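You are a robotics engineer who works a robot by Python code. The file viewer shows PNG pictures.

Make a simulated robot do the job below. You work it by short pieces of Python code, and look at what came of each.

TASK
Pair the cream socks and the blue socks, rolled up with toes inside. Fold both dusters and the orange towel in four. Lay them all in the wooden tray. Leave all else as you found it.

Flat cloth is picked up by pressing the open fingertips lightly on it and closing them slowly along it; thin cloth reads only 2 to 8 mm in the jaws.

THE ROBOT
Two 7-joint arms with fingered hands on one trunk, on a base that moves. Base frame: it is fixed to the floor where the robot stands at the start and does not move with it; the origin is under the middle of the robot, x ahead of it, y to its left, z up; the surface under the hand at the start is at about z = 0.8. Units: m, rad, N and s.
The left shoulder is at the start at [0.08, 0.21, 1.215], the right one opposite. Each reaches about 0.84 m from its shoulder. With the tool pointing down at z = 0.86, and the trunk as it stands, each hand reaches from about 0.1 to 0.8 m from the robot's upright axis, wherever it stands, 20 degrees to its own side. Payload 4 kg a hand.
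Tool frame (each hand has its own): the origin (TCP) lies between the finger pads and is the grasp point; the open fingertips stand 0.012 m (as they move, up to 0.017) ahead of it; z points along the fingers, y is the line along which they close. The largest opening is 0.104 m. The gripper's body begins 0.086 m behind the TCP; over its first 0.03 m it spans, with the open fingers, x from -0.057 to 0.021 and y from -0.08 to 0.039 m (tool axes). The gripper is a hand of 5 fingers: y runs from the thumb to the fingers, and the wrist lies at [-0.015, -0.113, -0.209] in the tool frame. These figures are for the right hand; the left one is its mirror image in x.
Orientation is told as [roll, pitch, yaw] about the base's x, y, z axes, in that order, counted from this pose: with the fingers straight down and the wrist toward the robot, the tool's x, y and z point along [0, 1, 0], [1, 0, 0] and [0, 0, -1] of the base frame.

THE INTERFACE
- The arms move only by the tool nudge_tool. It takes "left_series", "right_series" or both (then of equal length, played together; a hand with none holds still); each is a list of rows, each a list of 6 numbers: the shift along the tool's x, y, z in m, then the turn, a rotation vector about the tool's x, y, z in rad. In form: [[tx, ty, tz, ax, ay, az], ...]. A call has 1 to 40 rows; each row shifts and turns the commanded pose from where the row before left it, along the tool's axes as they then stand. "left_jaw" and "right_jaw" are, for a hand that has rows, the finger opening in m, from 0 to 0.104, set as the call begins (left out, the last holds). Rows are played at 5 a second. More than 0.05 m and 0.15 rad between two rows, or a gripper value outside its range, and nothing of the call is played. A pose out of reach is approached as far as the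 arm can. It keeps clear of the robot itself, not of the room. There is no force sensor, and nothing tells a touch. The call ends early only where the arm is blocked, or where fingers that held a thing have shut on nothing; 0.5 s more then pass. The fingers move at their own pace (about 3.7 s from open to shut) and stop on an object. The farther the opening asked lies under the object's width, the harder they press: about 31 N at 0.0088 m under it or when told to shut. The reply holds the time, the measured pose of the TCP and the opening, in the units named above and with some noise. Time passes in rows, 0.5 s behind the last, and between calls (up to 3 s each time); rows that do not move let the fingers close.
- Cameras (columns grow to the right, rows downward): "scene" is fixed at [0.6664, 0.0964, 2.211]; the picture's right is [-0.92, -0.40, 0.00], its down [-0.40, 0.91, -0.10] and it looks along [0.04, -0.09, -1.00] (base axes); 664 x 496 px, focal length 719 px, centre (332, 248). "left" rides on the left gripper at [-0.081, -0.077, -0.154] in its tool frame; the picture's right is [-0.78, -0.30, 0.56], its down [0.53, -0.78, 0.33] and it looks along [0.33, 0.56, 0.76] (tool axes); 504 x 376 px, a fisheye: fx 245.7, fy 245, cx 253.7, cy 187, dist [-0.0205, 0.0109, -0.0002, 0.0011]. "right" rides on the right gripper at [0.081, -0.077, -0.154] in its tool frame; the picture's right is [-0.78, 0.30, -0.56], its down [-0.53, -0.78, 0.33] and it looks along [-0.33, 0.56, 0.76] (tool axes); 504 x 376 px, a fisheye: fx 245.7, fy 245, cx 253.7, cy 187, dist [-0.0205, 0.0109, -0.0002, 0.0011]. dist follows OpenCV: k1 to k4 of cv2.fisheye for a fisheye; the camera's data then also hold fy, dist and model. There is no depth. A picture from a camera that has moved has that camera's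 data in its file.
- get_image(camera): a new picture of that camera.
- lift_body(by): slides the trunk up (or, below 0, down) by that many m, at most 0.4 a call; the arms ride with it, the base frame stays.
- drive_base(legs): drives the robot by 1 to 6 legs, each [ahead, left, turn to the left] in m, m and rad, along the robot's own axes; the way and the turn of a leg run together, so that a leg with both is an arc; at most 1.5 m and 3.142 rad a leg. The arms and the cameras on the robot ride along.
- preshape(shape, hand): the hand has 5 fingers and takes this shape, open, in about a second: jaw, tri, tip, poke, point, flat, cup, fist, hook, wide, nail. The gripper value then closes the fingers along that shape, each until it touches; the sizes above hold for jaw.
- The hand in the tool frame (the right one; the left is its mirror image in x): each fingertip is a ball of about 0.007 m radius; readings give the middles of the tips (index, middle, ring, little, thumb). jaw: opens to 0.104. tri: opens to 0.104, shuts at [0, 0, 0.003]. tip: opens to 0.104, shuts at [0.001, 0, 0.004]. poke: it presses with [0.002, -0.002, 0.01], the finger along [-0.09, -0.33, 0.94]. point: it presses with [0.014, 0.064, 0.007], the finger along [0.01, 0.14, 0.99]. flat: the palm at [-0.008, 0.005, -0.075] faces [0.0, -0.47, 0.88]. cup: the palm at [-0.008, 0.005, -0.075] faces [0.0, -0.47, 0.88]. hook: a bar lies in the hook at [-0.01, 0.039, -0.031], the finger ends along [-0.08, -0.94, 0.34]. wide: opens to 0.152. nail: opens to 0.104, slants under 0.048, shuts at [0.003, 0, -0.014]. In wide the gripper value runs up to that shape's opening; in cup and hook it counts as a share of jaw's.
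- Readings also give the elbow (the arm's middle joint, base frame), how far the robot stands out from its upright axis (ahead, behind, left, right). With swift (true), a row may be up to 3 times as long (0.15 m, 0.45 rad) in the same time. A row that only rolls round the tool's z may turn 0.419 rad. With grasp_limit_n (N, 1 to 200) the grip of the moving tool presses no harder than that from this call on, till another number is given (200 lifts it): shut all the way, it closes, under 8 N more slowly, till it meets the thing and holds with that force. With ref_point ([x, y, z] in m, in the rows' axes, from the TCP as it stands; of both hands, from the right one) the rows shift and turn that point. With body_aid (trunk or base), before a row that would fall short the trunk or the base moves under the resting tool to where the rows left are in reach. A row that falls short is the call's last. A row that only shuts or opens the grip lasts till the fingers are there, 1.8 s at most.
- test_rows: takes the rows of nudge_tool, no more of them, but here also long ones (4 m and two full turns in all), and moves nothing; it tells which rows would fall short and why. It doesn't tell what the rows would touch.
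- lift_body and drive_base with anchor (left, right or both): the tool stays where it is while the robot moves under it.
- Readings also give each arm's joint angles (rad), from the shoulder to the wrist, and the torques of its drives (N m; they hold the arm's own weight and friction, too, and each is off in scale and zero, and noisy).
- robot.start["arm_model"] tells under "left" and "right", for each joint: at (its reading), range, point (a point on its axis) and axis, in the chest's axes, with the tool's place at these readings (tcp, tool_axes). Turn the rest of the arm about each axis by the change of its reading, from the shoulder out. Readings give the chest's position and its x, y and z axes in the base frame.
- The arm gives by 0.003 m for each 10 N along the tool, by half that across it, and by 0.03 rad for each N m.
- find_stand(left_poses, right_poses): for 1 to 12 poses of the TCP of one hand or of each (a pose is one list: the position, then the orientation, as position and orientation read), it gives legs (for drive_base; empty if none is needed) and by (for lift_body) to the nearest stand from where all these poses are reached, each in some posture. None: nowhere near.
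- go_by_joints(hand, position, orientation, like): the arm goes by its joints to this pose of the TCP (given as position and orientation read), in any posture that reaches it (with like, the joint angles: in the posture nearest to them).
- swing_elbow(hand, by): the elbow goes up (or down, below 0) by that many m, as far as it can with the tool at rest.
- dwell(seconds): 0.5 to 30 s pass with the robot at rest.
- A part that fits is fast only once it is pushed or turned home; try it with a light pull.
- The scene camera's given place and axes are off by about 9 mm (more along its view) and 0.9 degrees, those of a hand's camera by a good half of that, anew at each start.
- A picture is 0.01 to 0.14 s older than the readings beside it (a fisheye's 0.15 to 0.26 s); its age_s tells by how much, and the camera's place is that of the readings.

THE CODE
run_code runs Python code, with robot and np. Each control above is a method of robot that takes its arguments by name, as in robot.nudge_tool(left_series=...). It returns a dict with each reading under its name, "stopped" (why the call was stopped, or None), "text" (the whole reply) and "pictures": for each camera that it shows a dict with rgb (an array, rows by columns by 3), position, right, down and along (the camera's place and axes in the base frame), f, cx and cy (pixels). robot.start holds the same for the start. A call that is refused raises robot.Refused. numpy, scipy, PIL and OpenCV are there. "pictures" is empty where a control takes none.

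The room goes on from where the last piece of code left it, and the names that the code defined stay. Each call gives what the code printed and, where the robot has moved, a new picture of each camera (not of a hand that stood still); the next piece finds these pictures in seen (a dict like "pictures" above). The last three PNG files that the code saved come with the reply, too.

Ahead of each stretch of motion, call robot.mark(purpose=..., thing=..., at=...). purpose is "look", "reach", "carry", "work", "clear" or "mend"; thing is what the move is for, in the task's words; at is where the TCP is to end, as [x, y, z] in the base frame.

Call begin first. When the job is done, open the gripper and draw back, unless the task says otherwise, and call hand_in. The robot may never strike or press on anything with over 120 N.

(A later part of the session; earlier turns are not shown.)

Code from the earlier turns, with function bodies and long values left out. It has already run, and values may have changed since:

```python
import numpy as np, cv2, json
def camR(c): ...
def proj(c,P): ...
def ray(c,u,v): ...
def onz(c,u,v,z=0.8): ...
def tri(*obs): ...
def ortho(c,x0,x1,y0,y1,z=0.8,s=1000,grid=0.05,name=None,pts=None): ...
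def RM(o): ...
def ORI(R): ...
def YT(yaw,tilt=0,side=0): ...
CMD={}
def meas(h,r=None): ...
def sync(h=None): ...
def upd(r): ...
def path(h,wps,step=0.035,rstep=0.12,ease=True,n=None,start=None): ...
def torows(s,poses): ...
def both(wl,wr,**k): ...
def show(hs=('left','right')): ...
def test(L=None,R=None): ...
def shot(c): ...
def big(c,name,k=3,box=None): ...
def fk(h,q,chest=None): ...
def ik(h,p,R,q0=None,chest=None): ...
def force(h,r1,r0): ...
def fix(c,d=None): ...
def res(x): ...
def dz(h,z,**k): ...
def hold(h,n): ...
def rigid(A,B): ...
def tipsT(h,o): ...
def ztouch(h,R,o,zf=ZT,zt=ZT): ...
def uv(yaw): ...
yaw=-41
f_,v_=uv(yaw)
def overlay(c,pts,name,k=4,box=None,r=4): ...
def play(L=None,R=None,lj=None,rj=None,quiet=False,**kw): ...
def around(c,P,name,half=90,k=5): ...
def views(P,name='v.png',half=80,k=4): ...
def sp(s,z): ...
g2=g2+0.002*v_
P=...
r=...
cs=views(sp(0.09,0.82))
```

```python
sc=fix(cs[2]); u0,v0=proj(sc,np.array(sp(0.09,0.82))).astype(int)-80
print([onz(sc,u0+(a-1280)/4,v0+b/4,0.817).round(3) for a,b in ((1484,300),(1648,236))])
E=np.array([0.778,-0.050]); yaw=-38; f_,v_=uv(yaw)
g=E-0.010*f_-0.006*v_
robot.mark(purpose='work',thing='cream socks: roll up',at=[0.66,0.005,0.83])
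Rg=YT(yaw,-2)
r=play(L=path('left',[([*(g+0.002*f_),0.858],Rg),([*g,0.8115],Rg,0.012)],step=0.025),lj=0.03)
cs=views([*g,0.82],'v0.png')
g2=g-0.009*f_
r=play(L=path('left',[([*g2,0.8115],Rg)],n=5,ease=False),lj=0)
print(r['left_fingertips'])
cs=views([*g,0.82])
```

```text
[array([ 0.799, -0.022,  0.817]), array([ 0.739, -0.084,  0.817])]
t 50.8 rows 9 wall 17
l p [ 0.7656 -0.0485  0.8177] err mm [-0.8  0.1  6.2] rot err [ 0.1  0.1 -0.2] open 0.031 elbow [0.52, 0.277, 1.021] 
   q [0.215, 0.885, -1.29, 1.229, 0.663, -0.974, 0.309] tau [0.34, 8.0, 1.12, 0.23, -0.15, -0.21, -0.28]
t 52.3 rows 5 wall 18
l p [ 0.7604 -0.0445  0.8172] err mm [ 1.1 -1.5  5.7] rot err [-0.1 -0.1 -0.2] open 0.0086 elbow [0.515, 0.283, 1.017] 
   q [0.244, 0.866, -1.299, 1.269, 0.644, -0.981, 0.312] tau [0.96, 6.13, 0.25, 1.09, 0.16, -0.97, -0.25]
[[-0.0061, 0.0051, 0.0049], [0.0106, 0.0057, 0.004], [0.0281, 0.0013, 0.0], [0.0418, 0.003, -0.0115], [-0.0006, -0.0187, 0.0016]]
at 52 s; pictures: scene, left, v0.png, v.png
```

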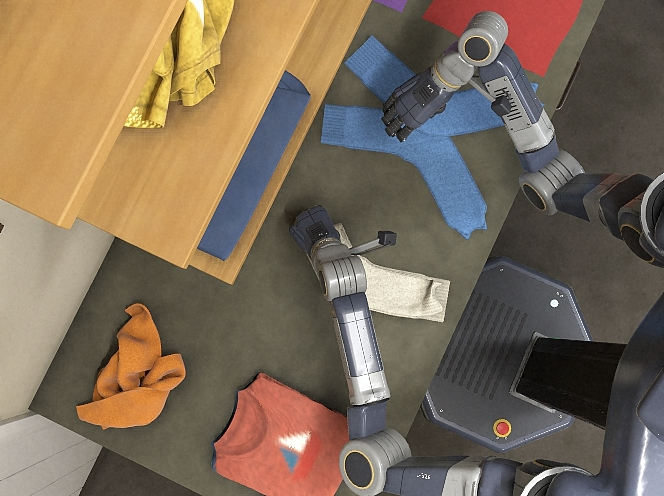

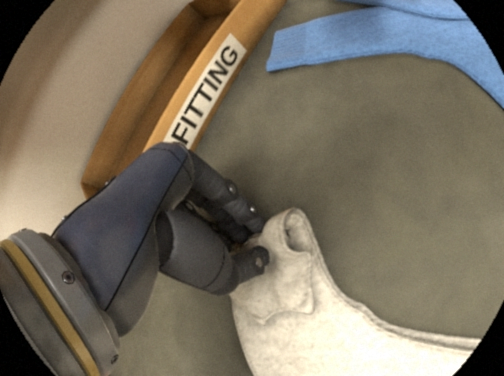

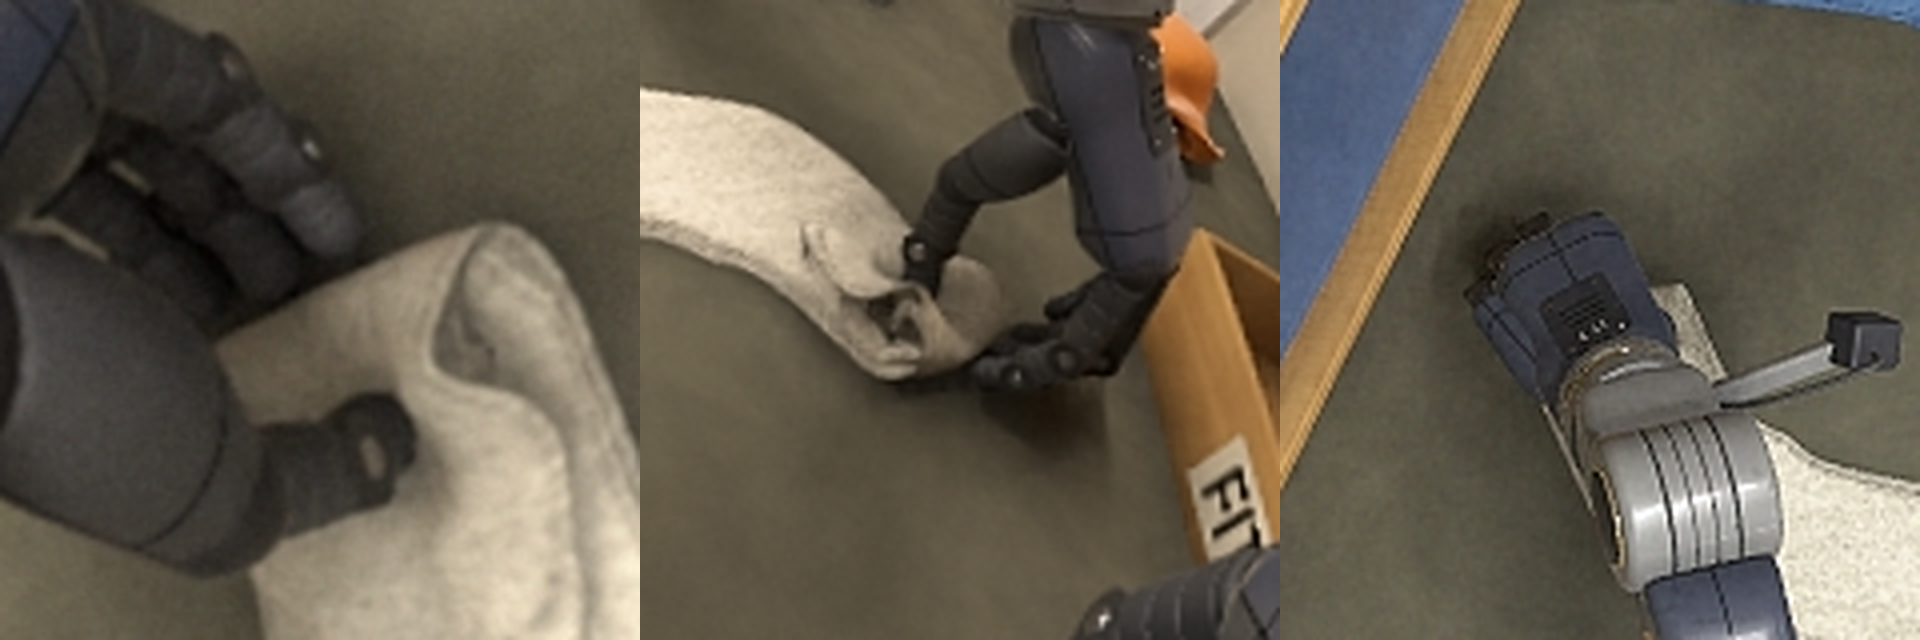

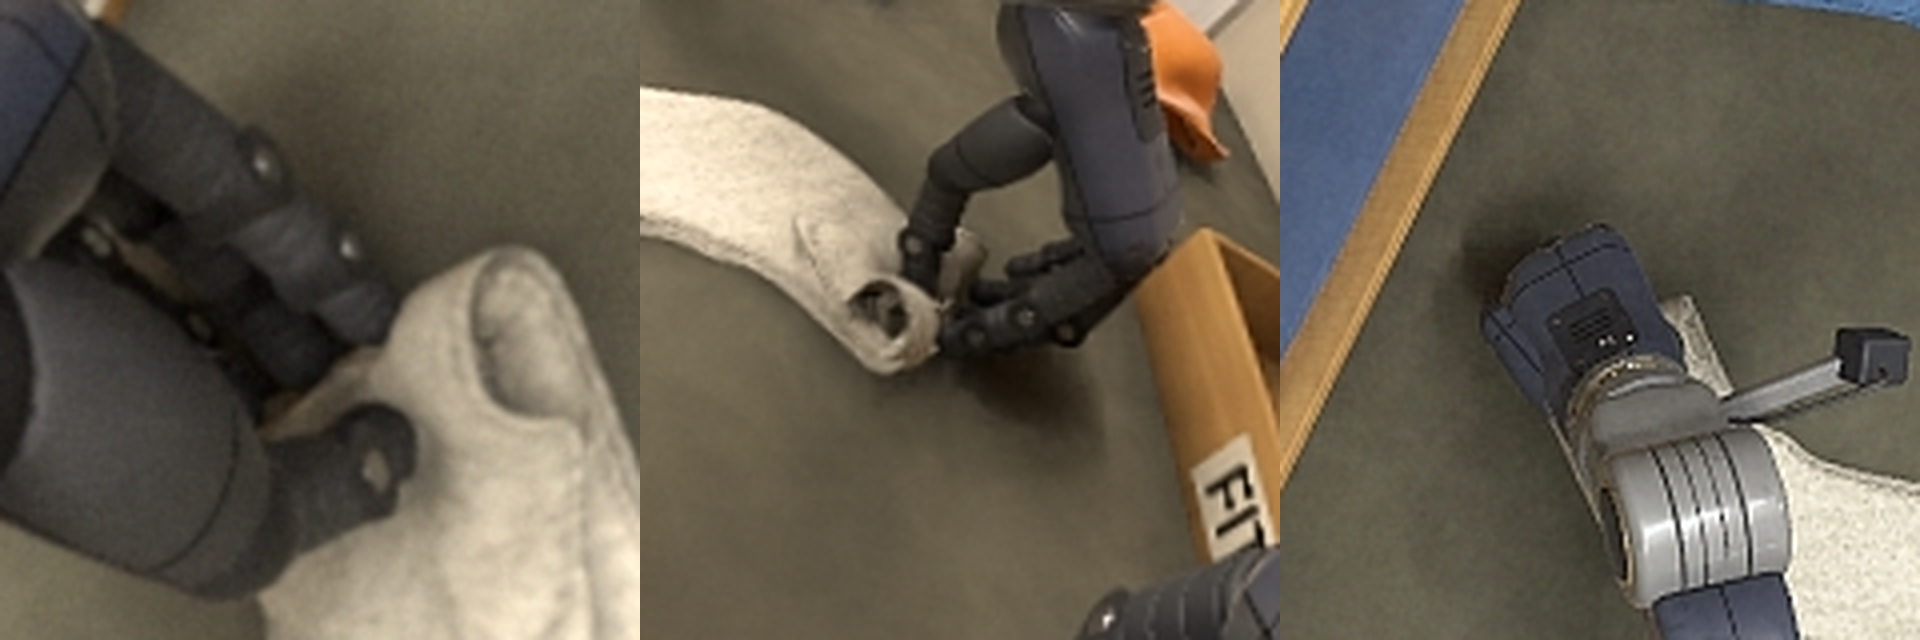

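```python
d_,_=uv(-21)
def sp(s,z): return [*(g2-s*d_),z]
P=path('left',[(sp(0.005,0.838),YT(-37,4)),(sp(0.024,0.862),YT(-33,14)),(sp(0.055,0.872),YT(-25,26)),(sp(0.09,0.866),YT(-16,36)),(sp(0.117,0.846),YT(-9,45))],step=0.015,rstep=0.08)
test(L=P)
r=play(L=P)
print(r['left_fingertips'])
cs=views(sp(0.08,0.82))
```

```text
['every row is in reach', 'left fingertips at the last pose, as now bent (base frame): [[0.653, -0.008, 0.846], [0.655, 0.011, 0.844], [0.653, 0.027, 0.846], [0.649, 0.042, 0.856], [0.643, 0.001, 0.838]]']
t 56.7 rows 15 wall 40
l p [ 6.490e-01 -1.000e-04  8.455e-01] err mm [-1.1  1.  -0.5] rot err [-0.1 -0.2 -0.2] open 0.0 elbow [0.332, 0.336, 0.944] 
   q [1.236, 0.393, -2.478, 1.714, -1.267, -1.068, 1.691] tau [0.78, 0.89, 1.65, 5.69, -0.95, -0.07, -0.19]
[[-0.0075, 0.0052, 0.0051], [0.0119, 0.0009, 0.0055], [0.0282, -0.0004, -0.0003], [0.0422, 0.002, -0.0117], [0.0007, -0.0088, 0.0008]]
at 57 s; pictures: scene, left, v.png
```

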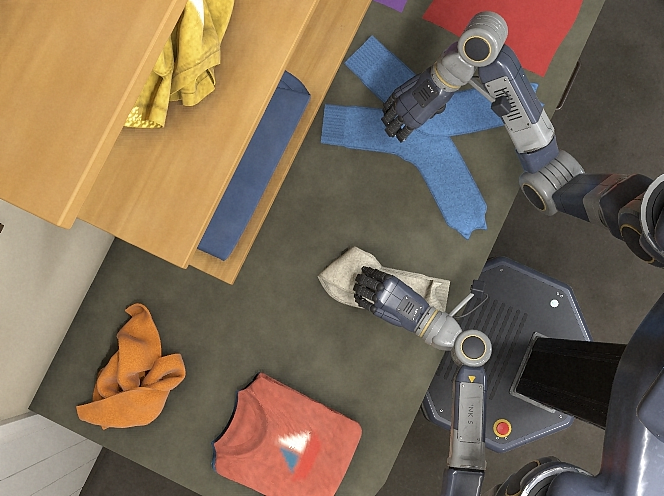

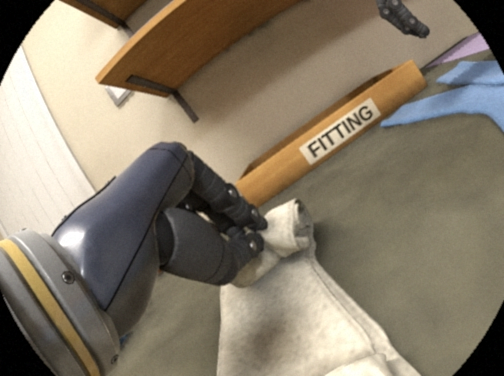

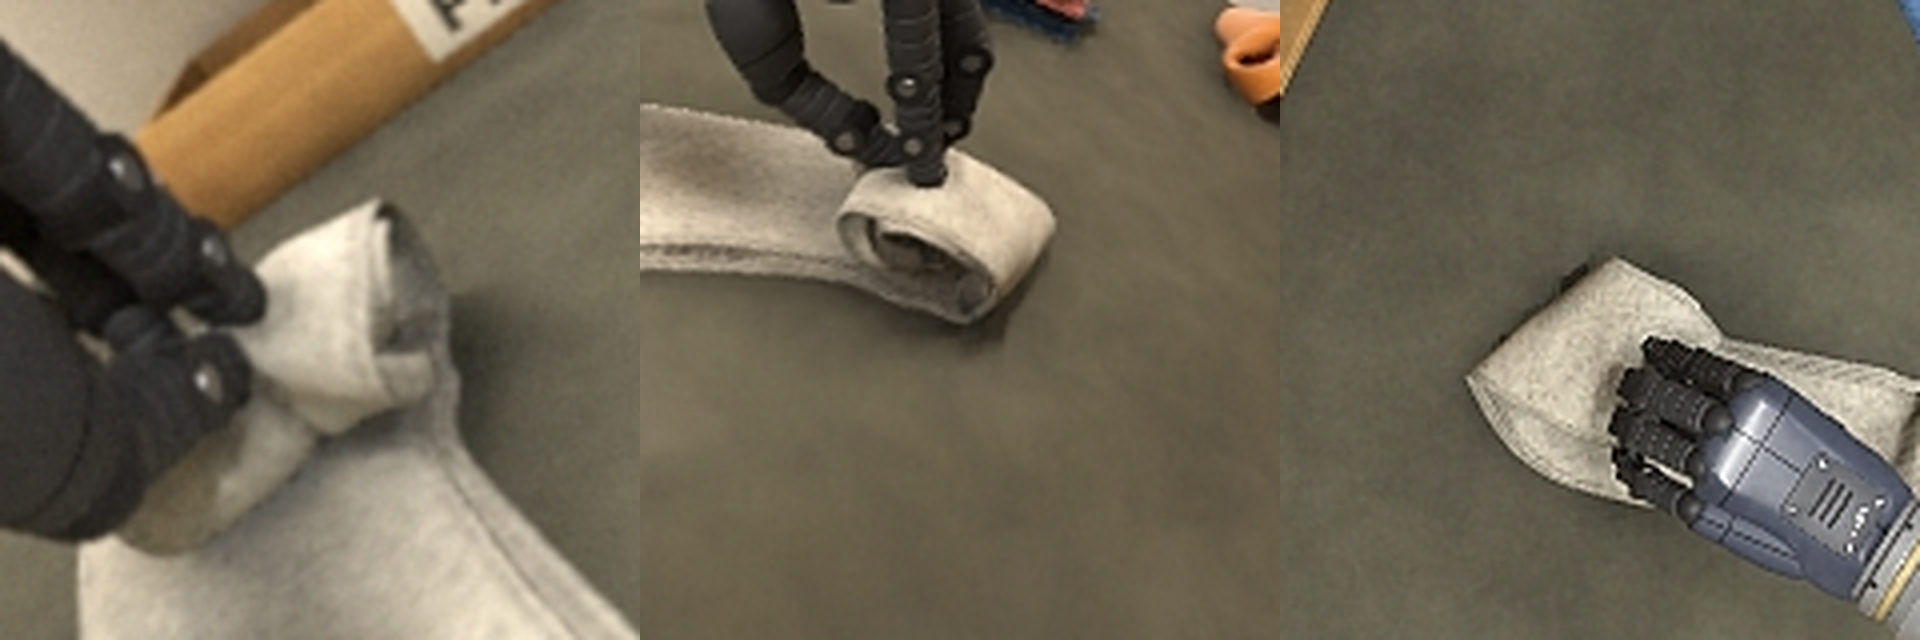

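```python
ortho(fix(cs[2]),0.56,0.80,-0.10,0.14,z=0.82,s=3500,grid=0.02,name='o1.png')
around(cs[1],sp(0.08,0.82),'r.png',45,10)
```

```text
at 57 s; pictures: o1.png, r.png
```

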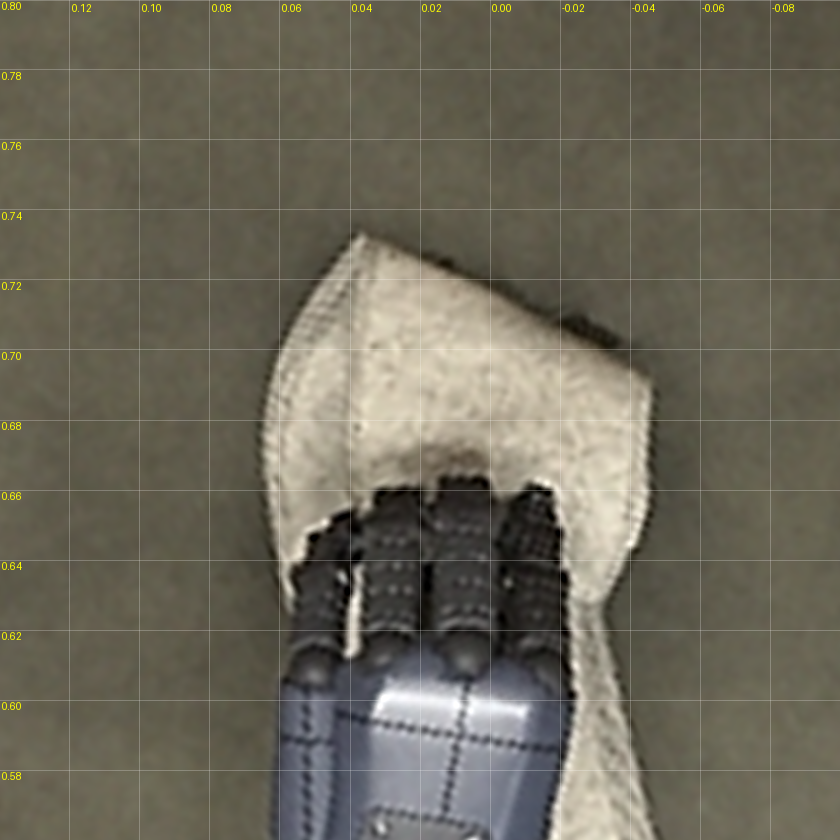

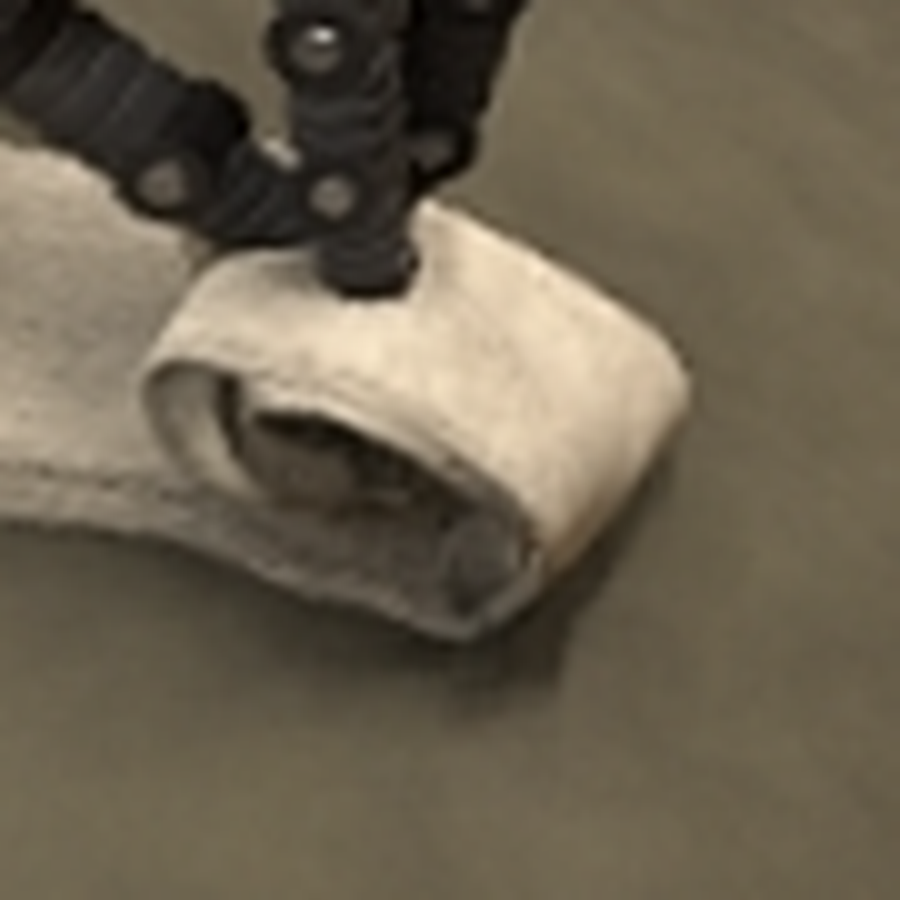

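```python
r=play(L=path('left',[([0.655,0.006,0.836],YT(-5,47)),([0.667,0.009,0.832],YT(-3,47))],step=0.006),quiet=True)
r=play(L=path('left',[([0.662,0.009,0.836],YT(-3,38))],n=4,ease=False),lj=0.03,quiet=True)
r=play(L=path('left',[([0.655,0.008,0.858],YT(-6,25)),([0.668,0.006,0.876],YT(-12,12))],step=0.015),lj=0.034)
cs=views([0.68,0.0,0.82])
ortho(fix(cs[0]),0.56,0.80,-0.10,0.14,z=0.82,s=3500,grid=0.02,name='o1.png')
```

```text
t 63.6 rows 7 wall 10
l p [0.6666 0.0065 0.8756] err mm [-1.4  0.5 -0.4] rot err [-0.  -0.1  0.1] open 0.0346 elbow [0.269, 0.158, 0.921] 
   q [1.349, -0.211, -1.847, 1.927, -0.396, -1.134, 0.213] tau [0.96, -2.93, -1.54, 5.44, -0.16, 0.86, -0.21]
at 64 s; pictures: scene, left, v.png, o1.png
```

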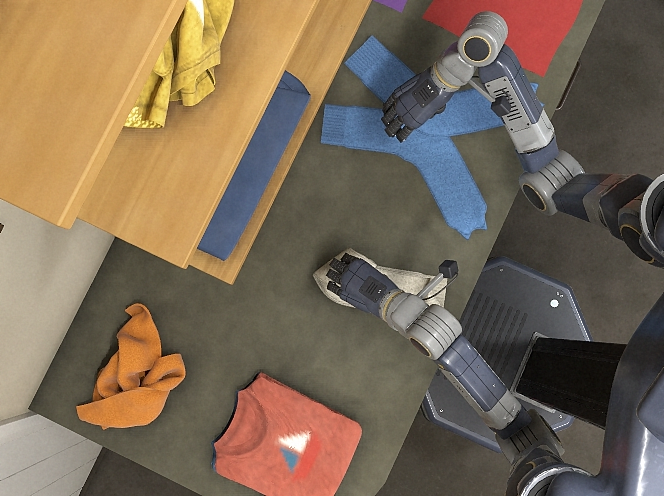

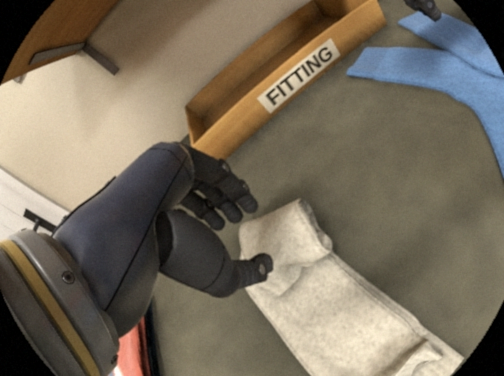

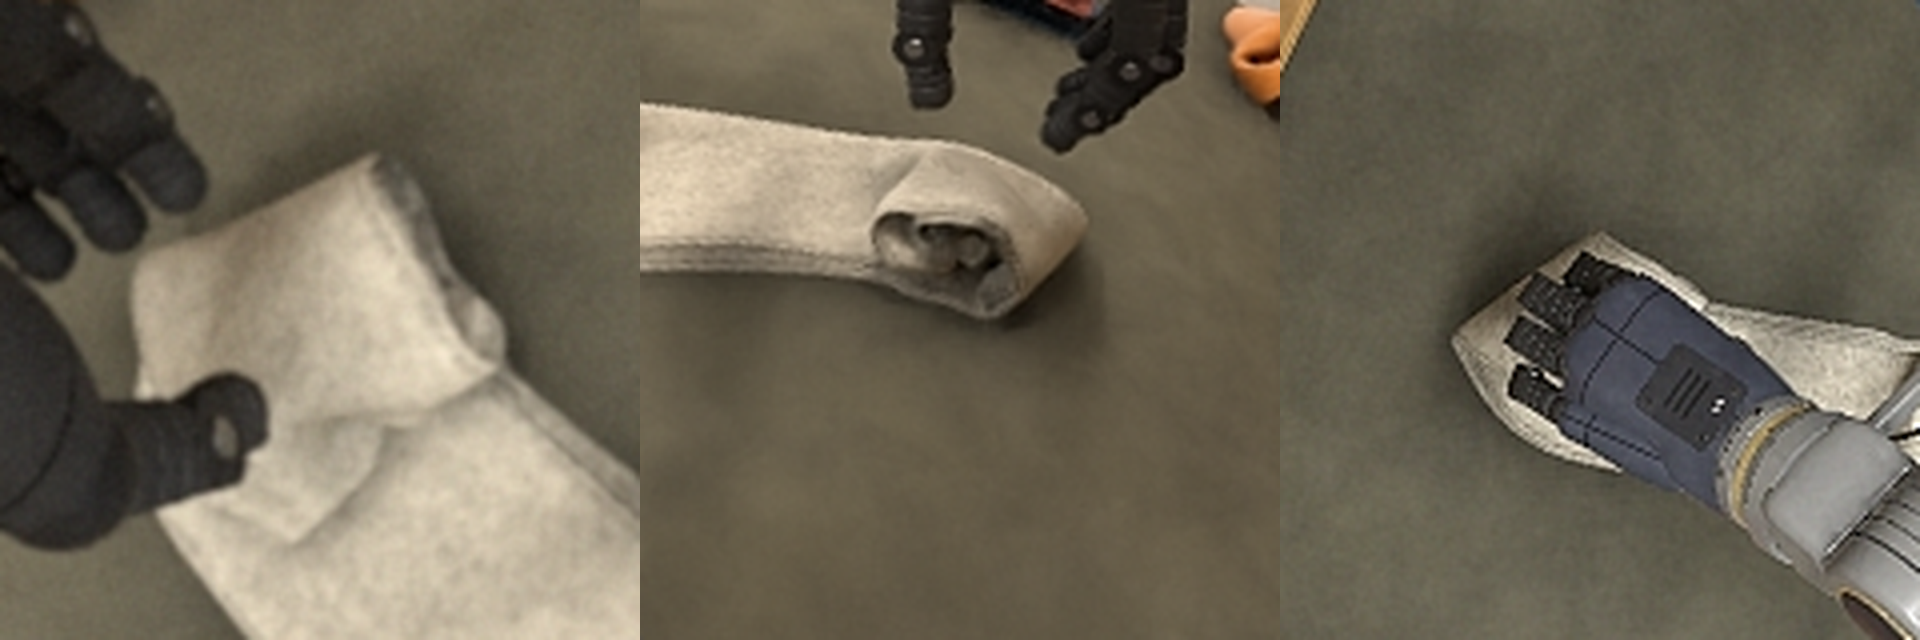

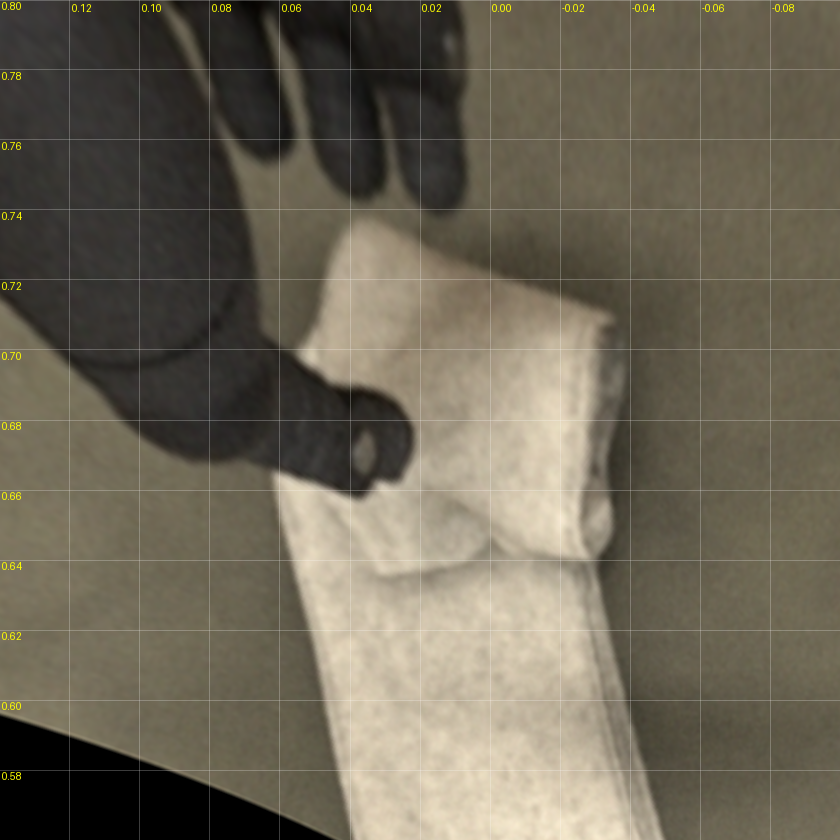

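```python
E=np.array([0.722,0.003]); yaw=-20; f_,v_=uv(yaw)
g=E-0.013*f_-0.002*v_; Rg=YT(yaw,-5)
P1=path('left',[([*(g+0.002*f_),0.868],Rg),([*g,0.817],Rg,0.012)],step=0.025)
g2=g-0.010*f_
P2=path('left',[([*g2,0.817],Rg)],n=6,ease=False,start=P1[-1])
d_,_=uv(5); g3=g2+0.075*uv(10)[0]
def sp(s,z): return [*(g3-s*d_),z]
P3=path('left',[([*(g2+0.01*d_),0.826],Rg),(sp(0.0,0.836),YT(-18,0),0.02),(sp(0.014,0.864),YT(-14,12)),(sp(0.05,0.876),YT(-5,25)),(sp(0.088,0.870),YT(5,36)),(sp(0.115,0.85),YT(12,44))],step=0.015,rstep=0.08,start=P2[-1])
print(len(P1),len(P2),len(P3)); test(L=P1+P2+P3)
robot.mark(purpose='work',thing='cream socks: roll up',at=sp(0.1,0.84))
r=play(L=P1,lj=0.036)
r=play(L=P2,lj=0,grasp_limit_n=10)
print(r['left_fingertips'])
cs=views([*g,0.82])
```

```text
9 6 18
['left hand would fall short: row 18, 19, 20, 27 (row 18: joint 1 at its end (1 is at the shoulder); short by 0.006 m and 0.0 rad; another posture of the arm reaches the last pose; with body_aid the robot looks for a place from which the rows are in reach)', 'left fingertips at the last pose, as now bent (base frame): [[0.678, 0.011, 0.864], [0.675, 0.027, 0.864], [0.669, 0.044, 0.867], [0.659, 0.057, 0.877], [0.642, 0.009, 0.83]]']
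t 65.8 rows 9 wall 10
l p [0.7079 0.006  0.819 ] err mm [-1.2  0.4  2. ] rot err [ 0.2 -0.1  0.1] open 0.0367 elbow [0.328, 0.012, 0.99] 
   q [1.806, -0.738, -1.747, 1.56, -0.482, -1.176, -0.482] tau [0.55, -6.69, -2.65, 2.89, 0.13, 0.29, -0.17]
t 67.4 rows 6 wall 21
l p [0.6989 0.0094 0.8198] err mm [-0.8  0.4  2.8] rot err [ 0.2 -0.1  0.1] open 0.0 elbow [0.32, 0.014, 0.987] 
   q [1.77, -0.721, -1.726, 1.599, -0.469, -1.189, -0.48] tau [0.73, -6.03, -1.98, 2.58, -0.05, -0.11, -0.29]
[[-0.0058, 0.0082, 0.0051], [0.011, 0.0055, 0.0043], [0.028, 0.0036, 0.0006], [0.0429, 0.0057, -0.0121], [-0.0005, -0.0148, 0.0049]]
at 68 s; pictures: scene, left, v.png
```

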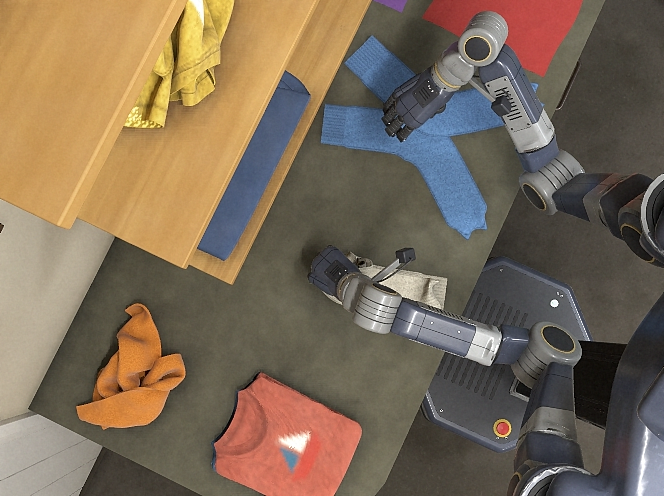

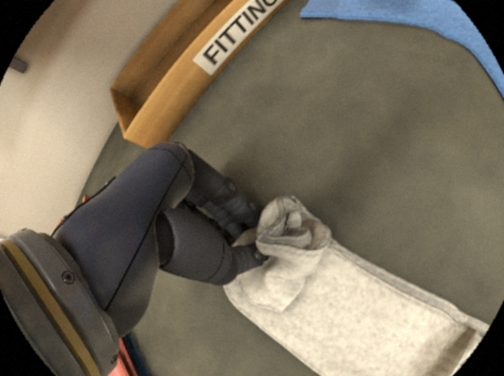

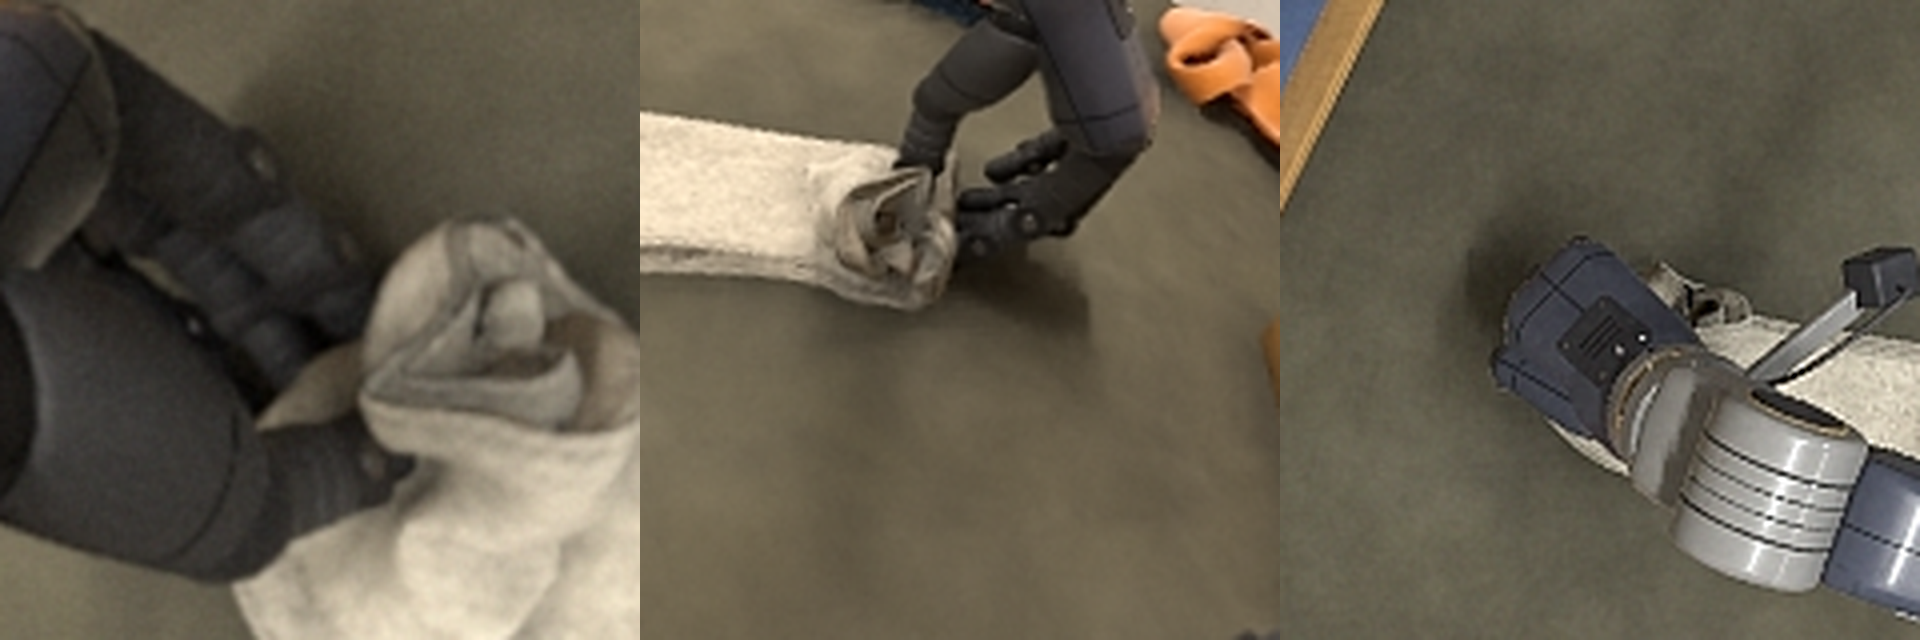

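```python
def test(L=None,R=None):
    a={}
    for h,P in (('left',L),('right',R)):
        if P: a[h+'_series']=torows(CMD[h],P[:40])
    r=robot.test_rows(**a); print([l for l in r['text'].split('\n') if not l.startswith(('left_','right_','time','trunk travel','robot x','stands out','chest','left fingertips','right fingertips'))]); return r
for drag,ye,te in ((0,12,40),(0,0,30),(0.04,0,35),(0.075,0,40),(0.075,-10,40)):
    g3=g2+drag*uv(10)[0]
    P3=path('left',[([*(g2+0.1*drag*d_),0.826],Rg),(sp(0.0,0.838),YT(-20,2),0.02),(sp(0.014,0.864),YT(-18,12)),(sp(0.05,0.876),YT((-20+ye)/2,te*.6)),(sp(0.088,0.870),YT(ye-4,te*.85)),(sp(0.115,0.85),YT(ye,te))],step=0.015,rstep=0.08)
    print(drag,ye,te,len(P3)); test(L=P3)
```

```text
0 12 40 17
["left hand would fall short: row 11 (row 11: the arm would meet the robot's body; short by 0.009 m and 0.07 rad; another posture of the arm reaches the last pose; with body_aid the robot looks for a place from which the rows are in reach)"]
0 0 30 14
['every row is in reach']
0.04 0 35 15
["left hand would fall short: row 10 (row 10: the arm would meet the robot's body; short by 0.012 m and 0.052 rad; another posture of the arm reaches the last pose; with body_aid the robot looks for a place from which the rows are in reach)"]
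0.075 0 40 17
['left hand would fall short: row 4, 5, 12 (row 4: joint 1 at its end (1 is at the shoulder); short by 0.025 m and 0.035 rad; another posture of the arm reaches the last pose; with body_aid the robot looks for a place from which the rows are in reach)']
0.075 -10 40 16
['left hand would fall short: row 4, 5, 11 (row 4: joint 1 at its end (1 is at the shoulder); short by 0.025 m and 0.035 rad; another posture of the arm reaches the last pose; with body_aid the robot looks for a place from which the rows are in reach)']
at 68 s; pictures: scene
```

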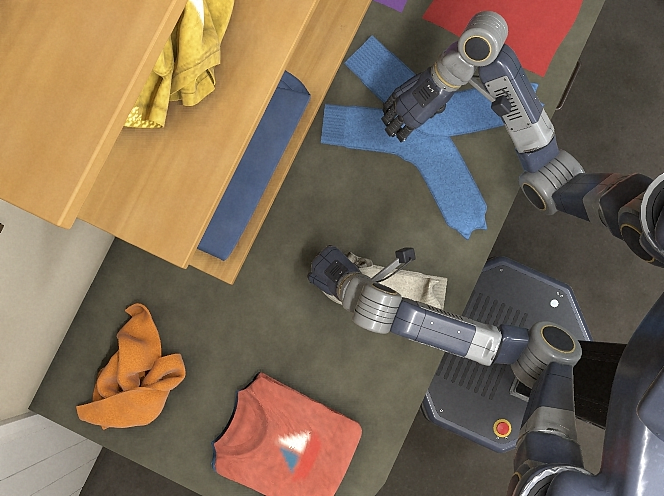

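```python
g3=g2; ye,te=0,30; d_,_=uv(3)
P3=path('left',[([*g2,0.826],Rg),(sp(0.003,0.84),YT(-20,2),0.02),(sp(0.018,0.866),YT(-18,10)),(sp(0.05,0.878),YT(-10,18)),(sp(0.088,0.872),YT(-4,26)),(sp(0.115,0.853),YT(ye,te))],step=0.015,rstep=0.08)
test(L=P3)
r=play(L=P3)
print(r['left_fingertips'])
cs=views(sp(0.08,0.82))
```

```text
['every row is in reach']
t 71.5 rows 14 wall 48
l p [0.5824 0.0035 0.8529] err mm [-2.5  0.5 -0.1] rot err [ 0.2  0.2 -0.4] open 0.0 elbow [0.111, 0.155, 0.989] 
   q [0.363, -0.677, -0.93, 1.913, -1.473, -0.572, 1.065] tau [0.8, -2.4, -2.99, 5.89, -0.44, 0.45, -0.15]
[[-0.0053, 0.0045, 0.0048], [0.0104, 0.0044, 0.0061], [0.0279, -0.0002, 0.0007], [0.0434, 0.0019, -0.0119], [0.0006, -0.0145, 0.0043]]
at 72 s; pictures: scene, left, v.png
```

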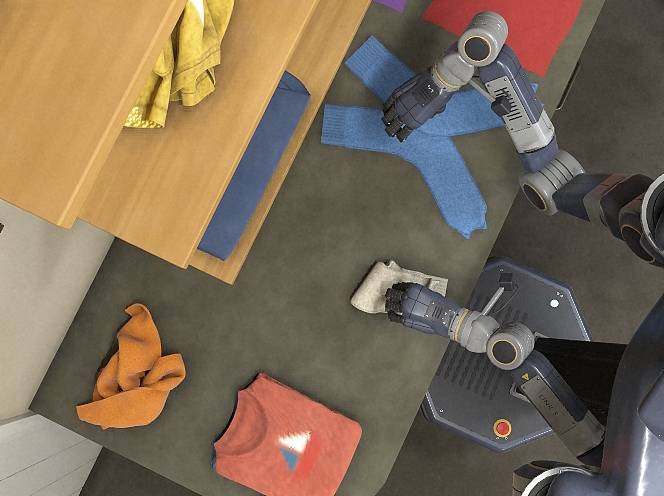

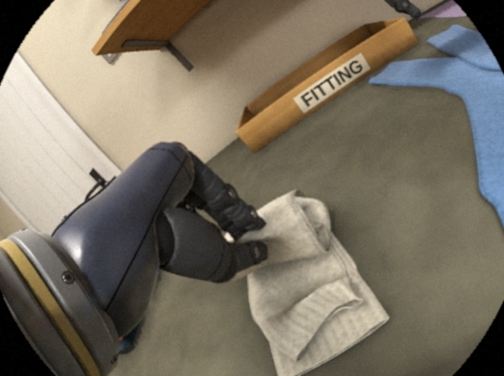

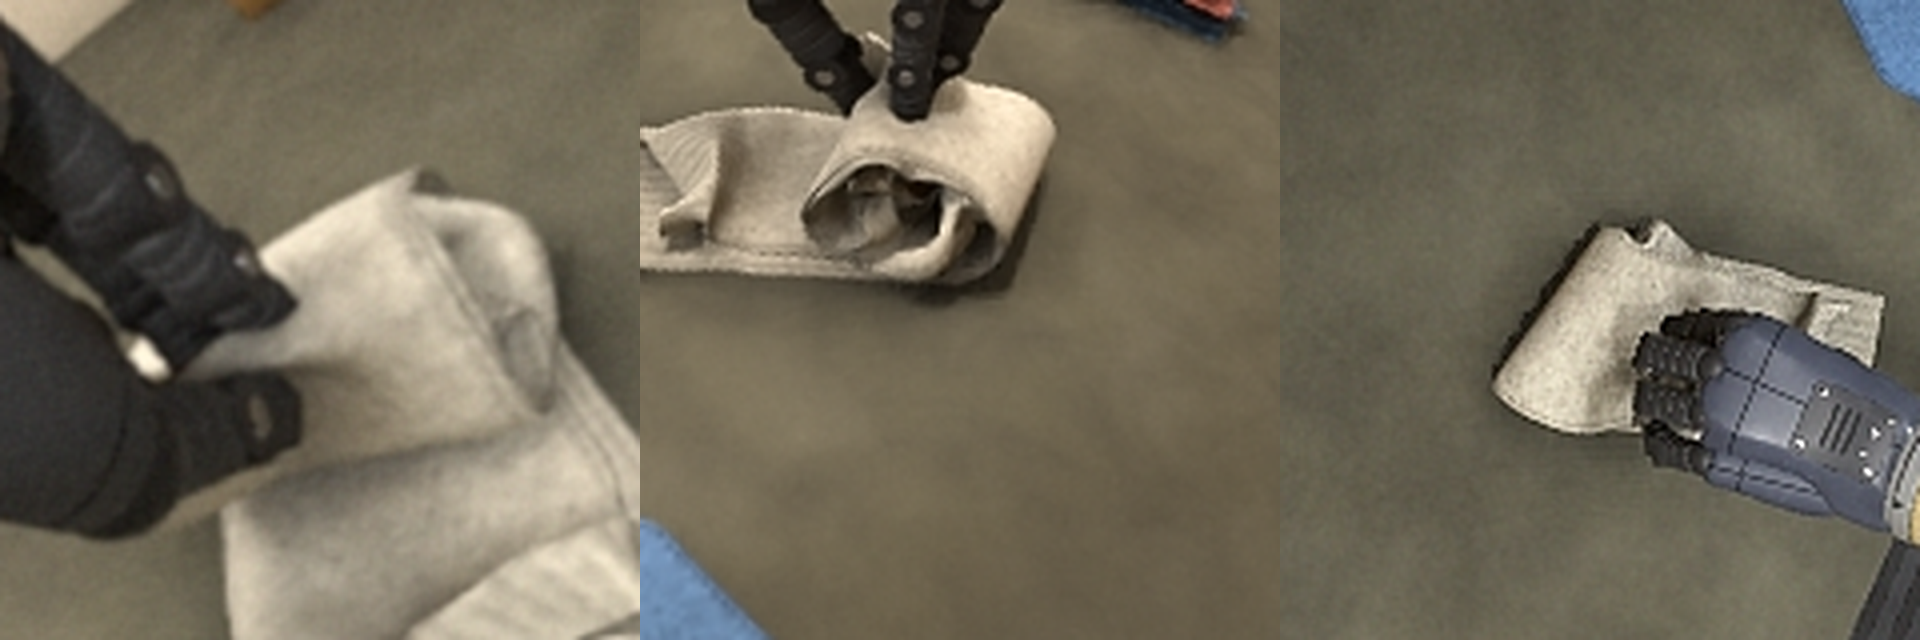

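```python
ortho(fix(cs[2]),0.46,0.70,-0.12,0.12,z=0.825,s=3500,grid=0.02,name='o1.png')
around(cs[1],sp(0.09,0.82),'r.png',50,10)
for w in ([([0.585,0.008,0.842],YT(0,32)),([0.595,0.010,0.838],YT(0,32))],):
    test(L=path('left',w,step=0.006))
```

```text
['every row is in reach']
at 75 s; pictures: scene, o1.png, r.png
```

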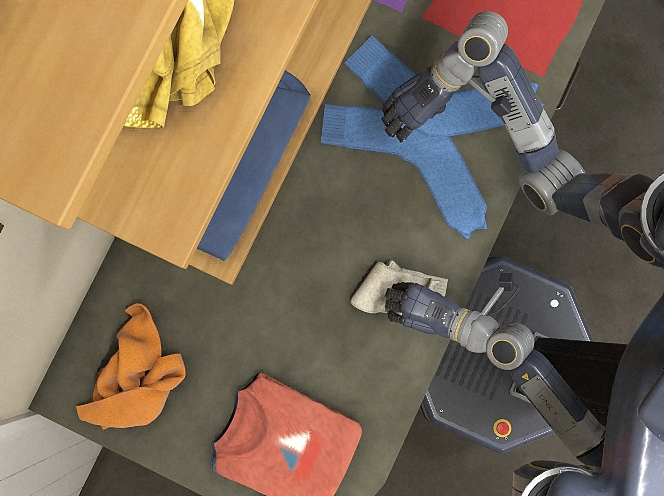

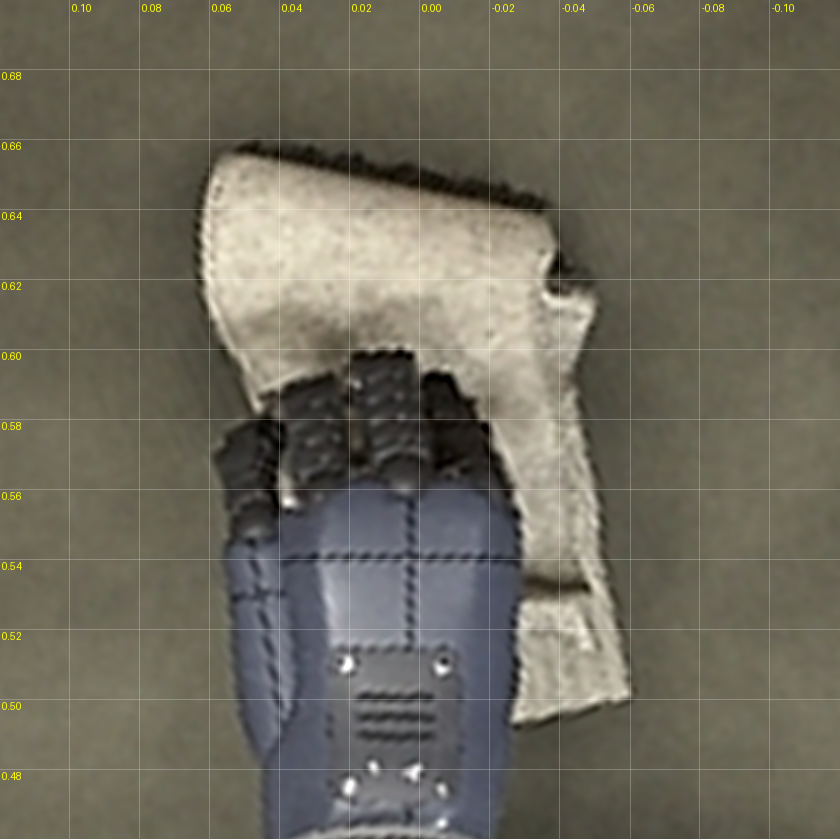

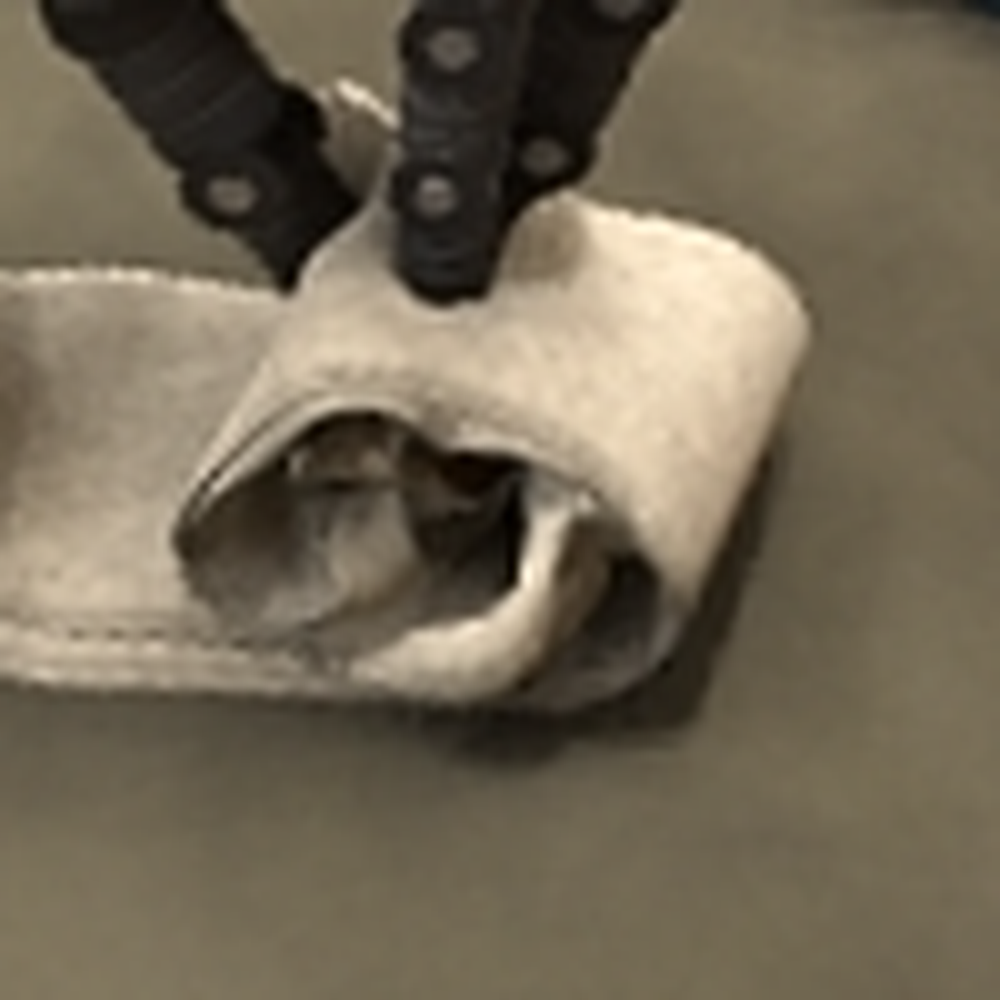

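```python
r=play(L=path('left',[([0.590,0.003,0.842],YT(2,31)),([0.603,0.004,0.838],YT(3,31))],step=0.006),quiet=True)
r=play(L=path('left',[([0.599,0.004,0.842],YT(3,27))],n=4,ease=False),lj=0.03,quiet=True,grasp_limit_n=200)
P=path('left',[([0.597,0.006,0.875],YT(0,20)),([0.62,0.08,0.93],YT(-20,8))],step=0.025)
test(L=P)
r=play(L=P,lj=0.04)
cs=views([0.60,0.0,0.82])
ortho(fix(cs[2]),0.46,0.70,-0.12,0.12,z=0.825,s=3500,grid=0.02,name='o1.png')
```

```text
['every row is in reach']
t 81.1 rows 8 wall 5
l p [0.6184 0.0813 0.9305] err mm [-1.6  1.3  0.5] rot err [-0.  -0.1 -0.1] open 0.0403 elbow [0.284, 0.218, 0.914] 
   q [0.745, 0.007, -1.084, 2.264, 0.01, -1.478, -0.003] tau [0.96, 1.83, 0.08, 4.5, 0.01, 0.97, -0.17]
at 81 s; pictures: scene, left, v.png, o1.png
```

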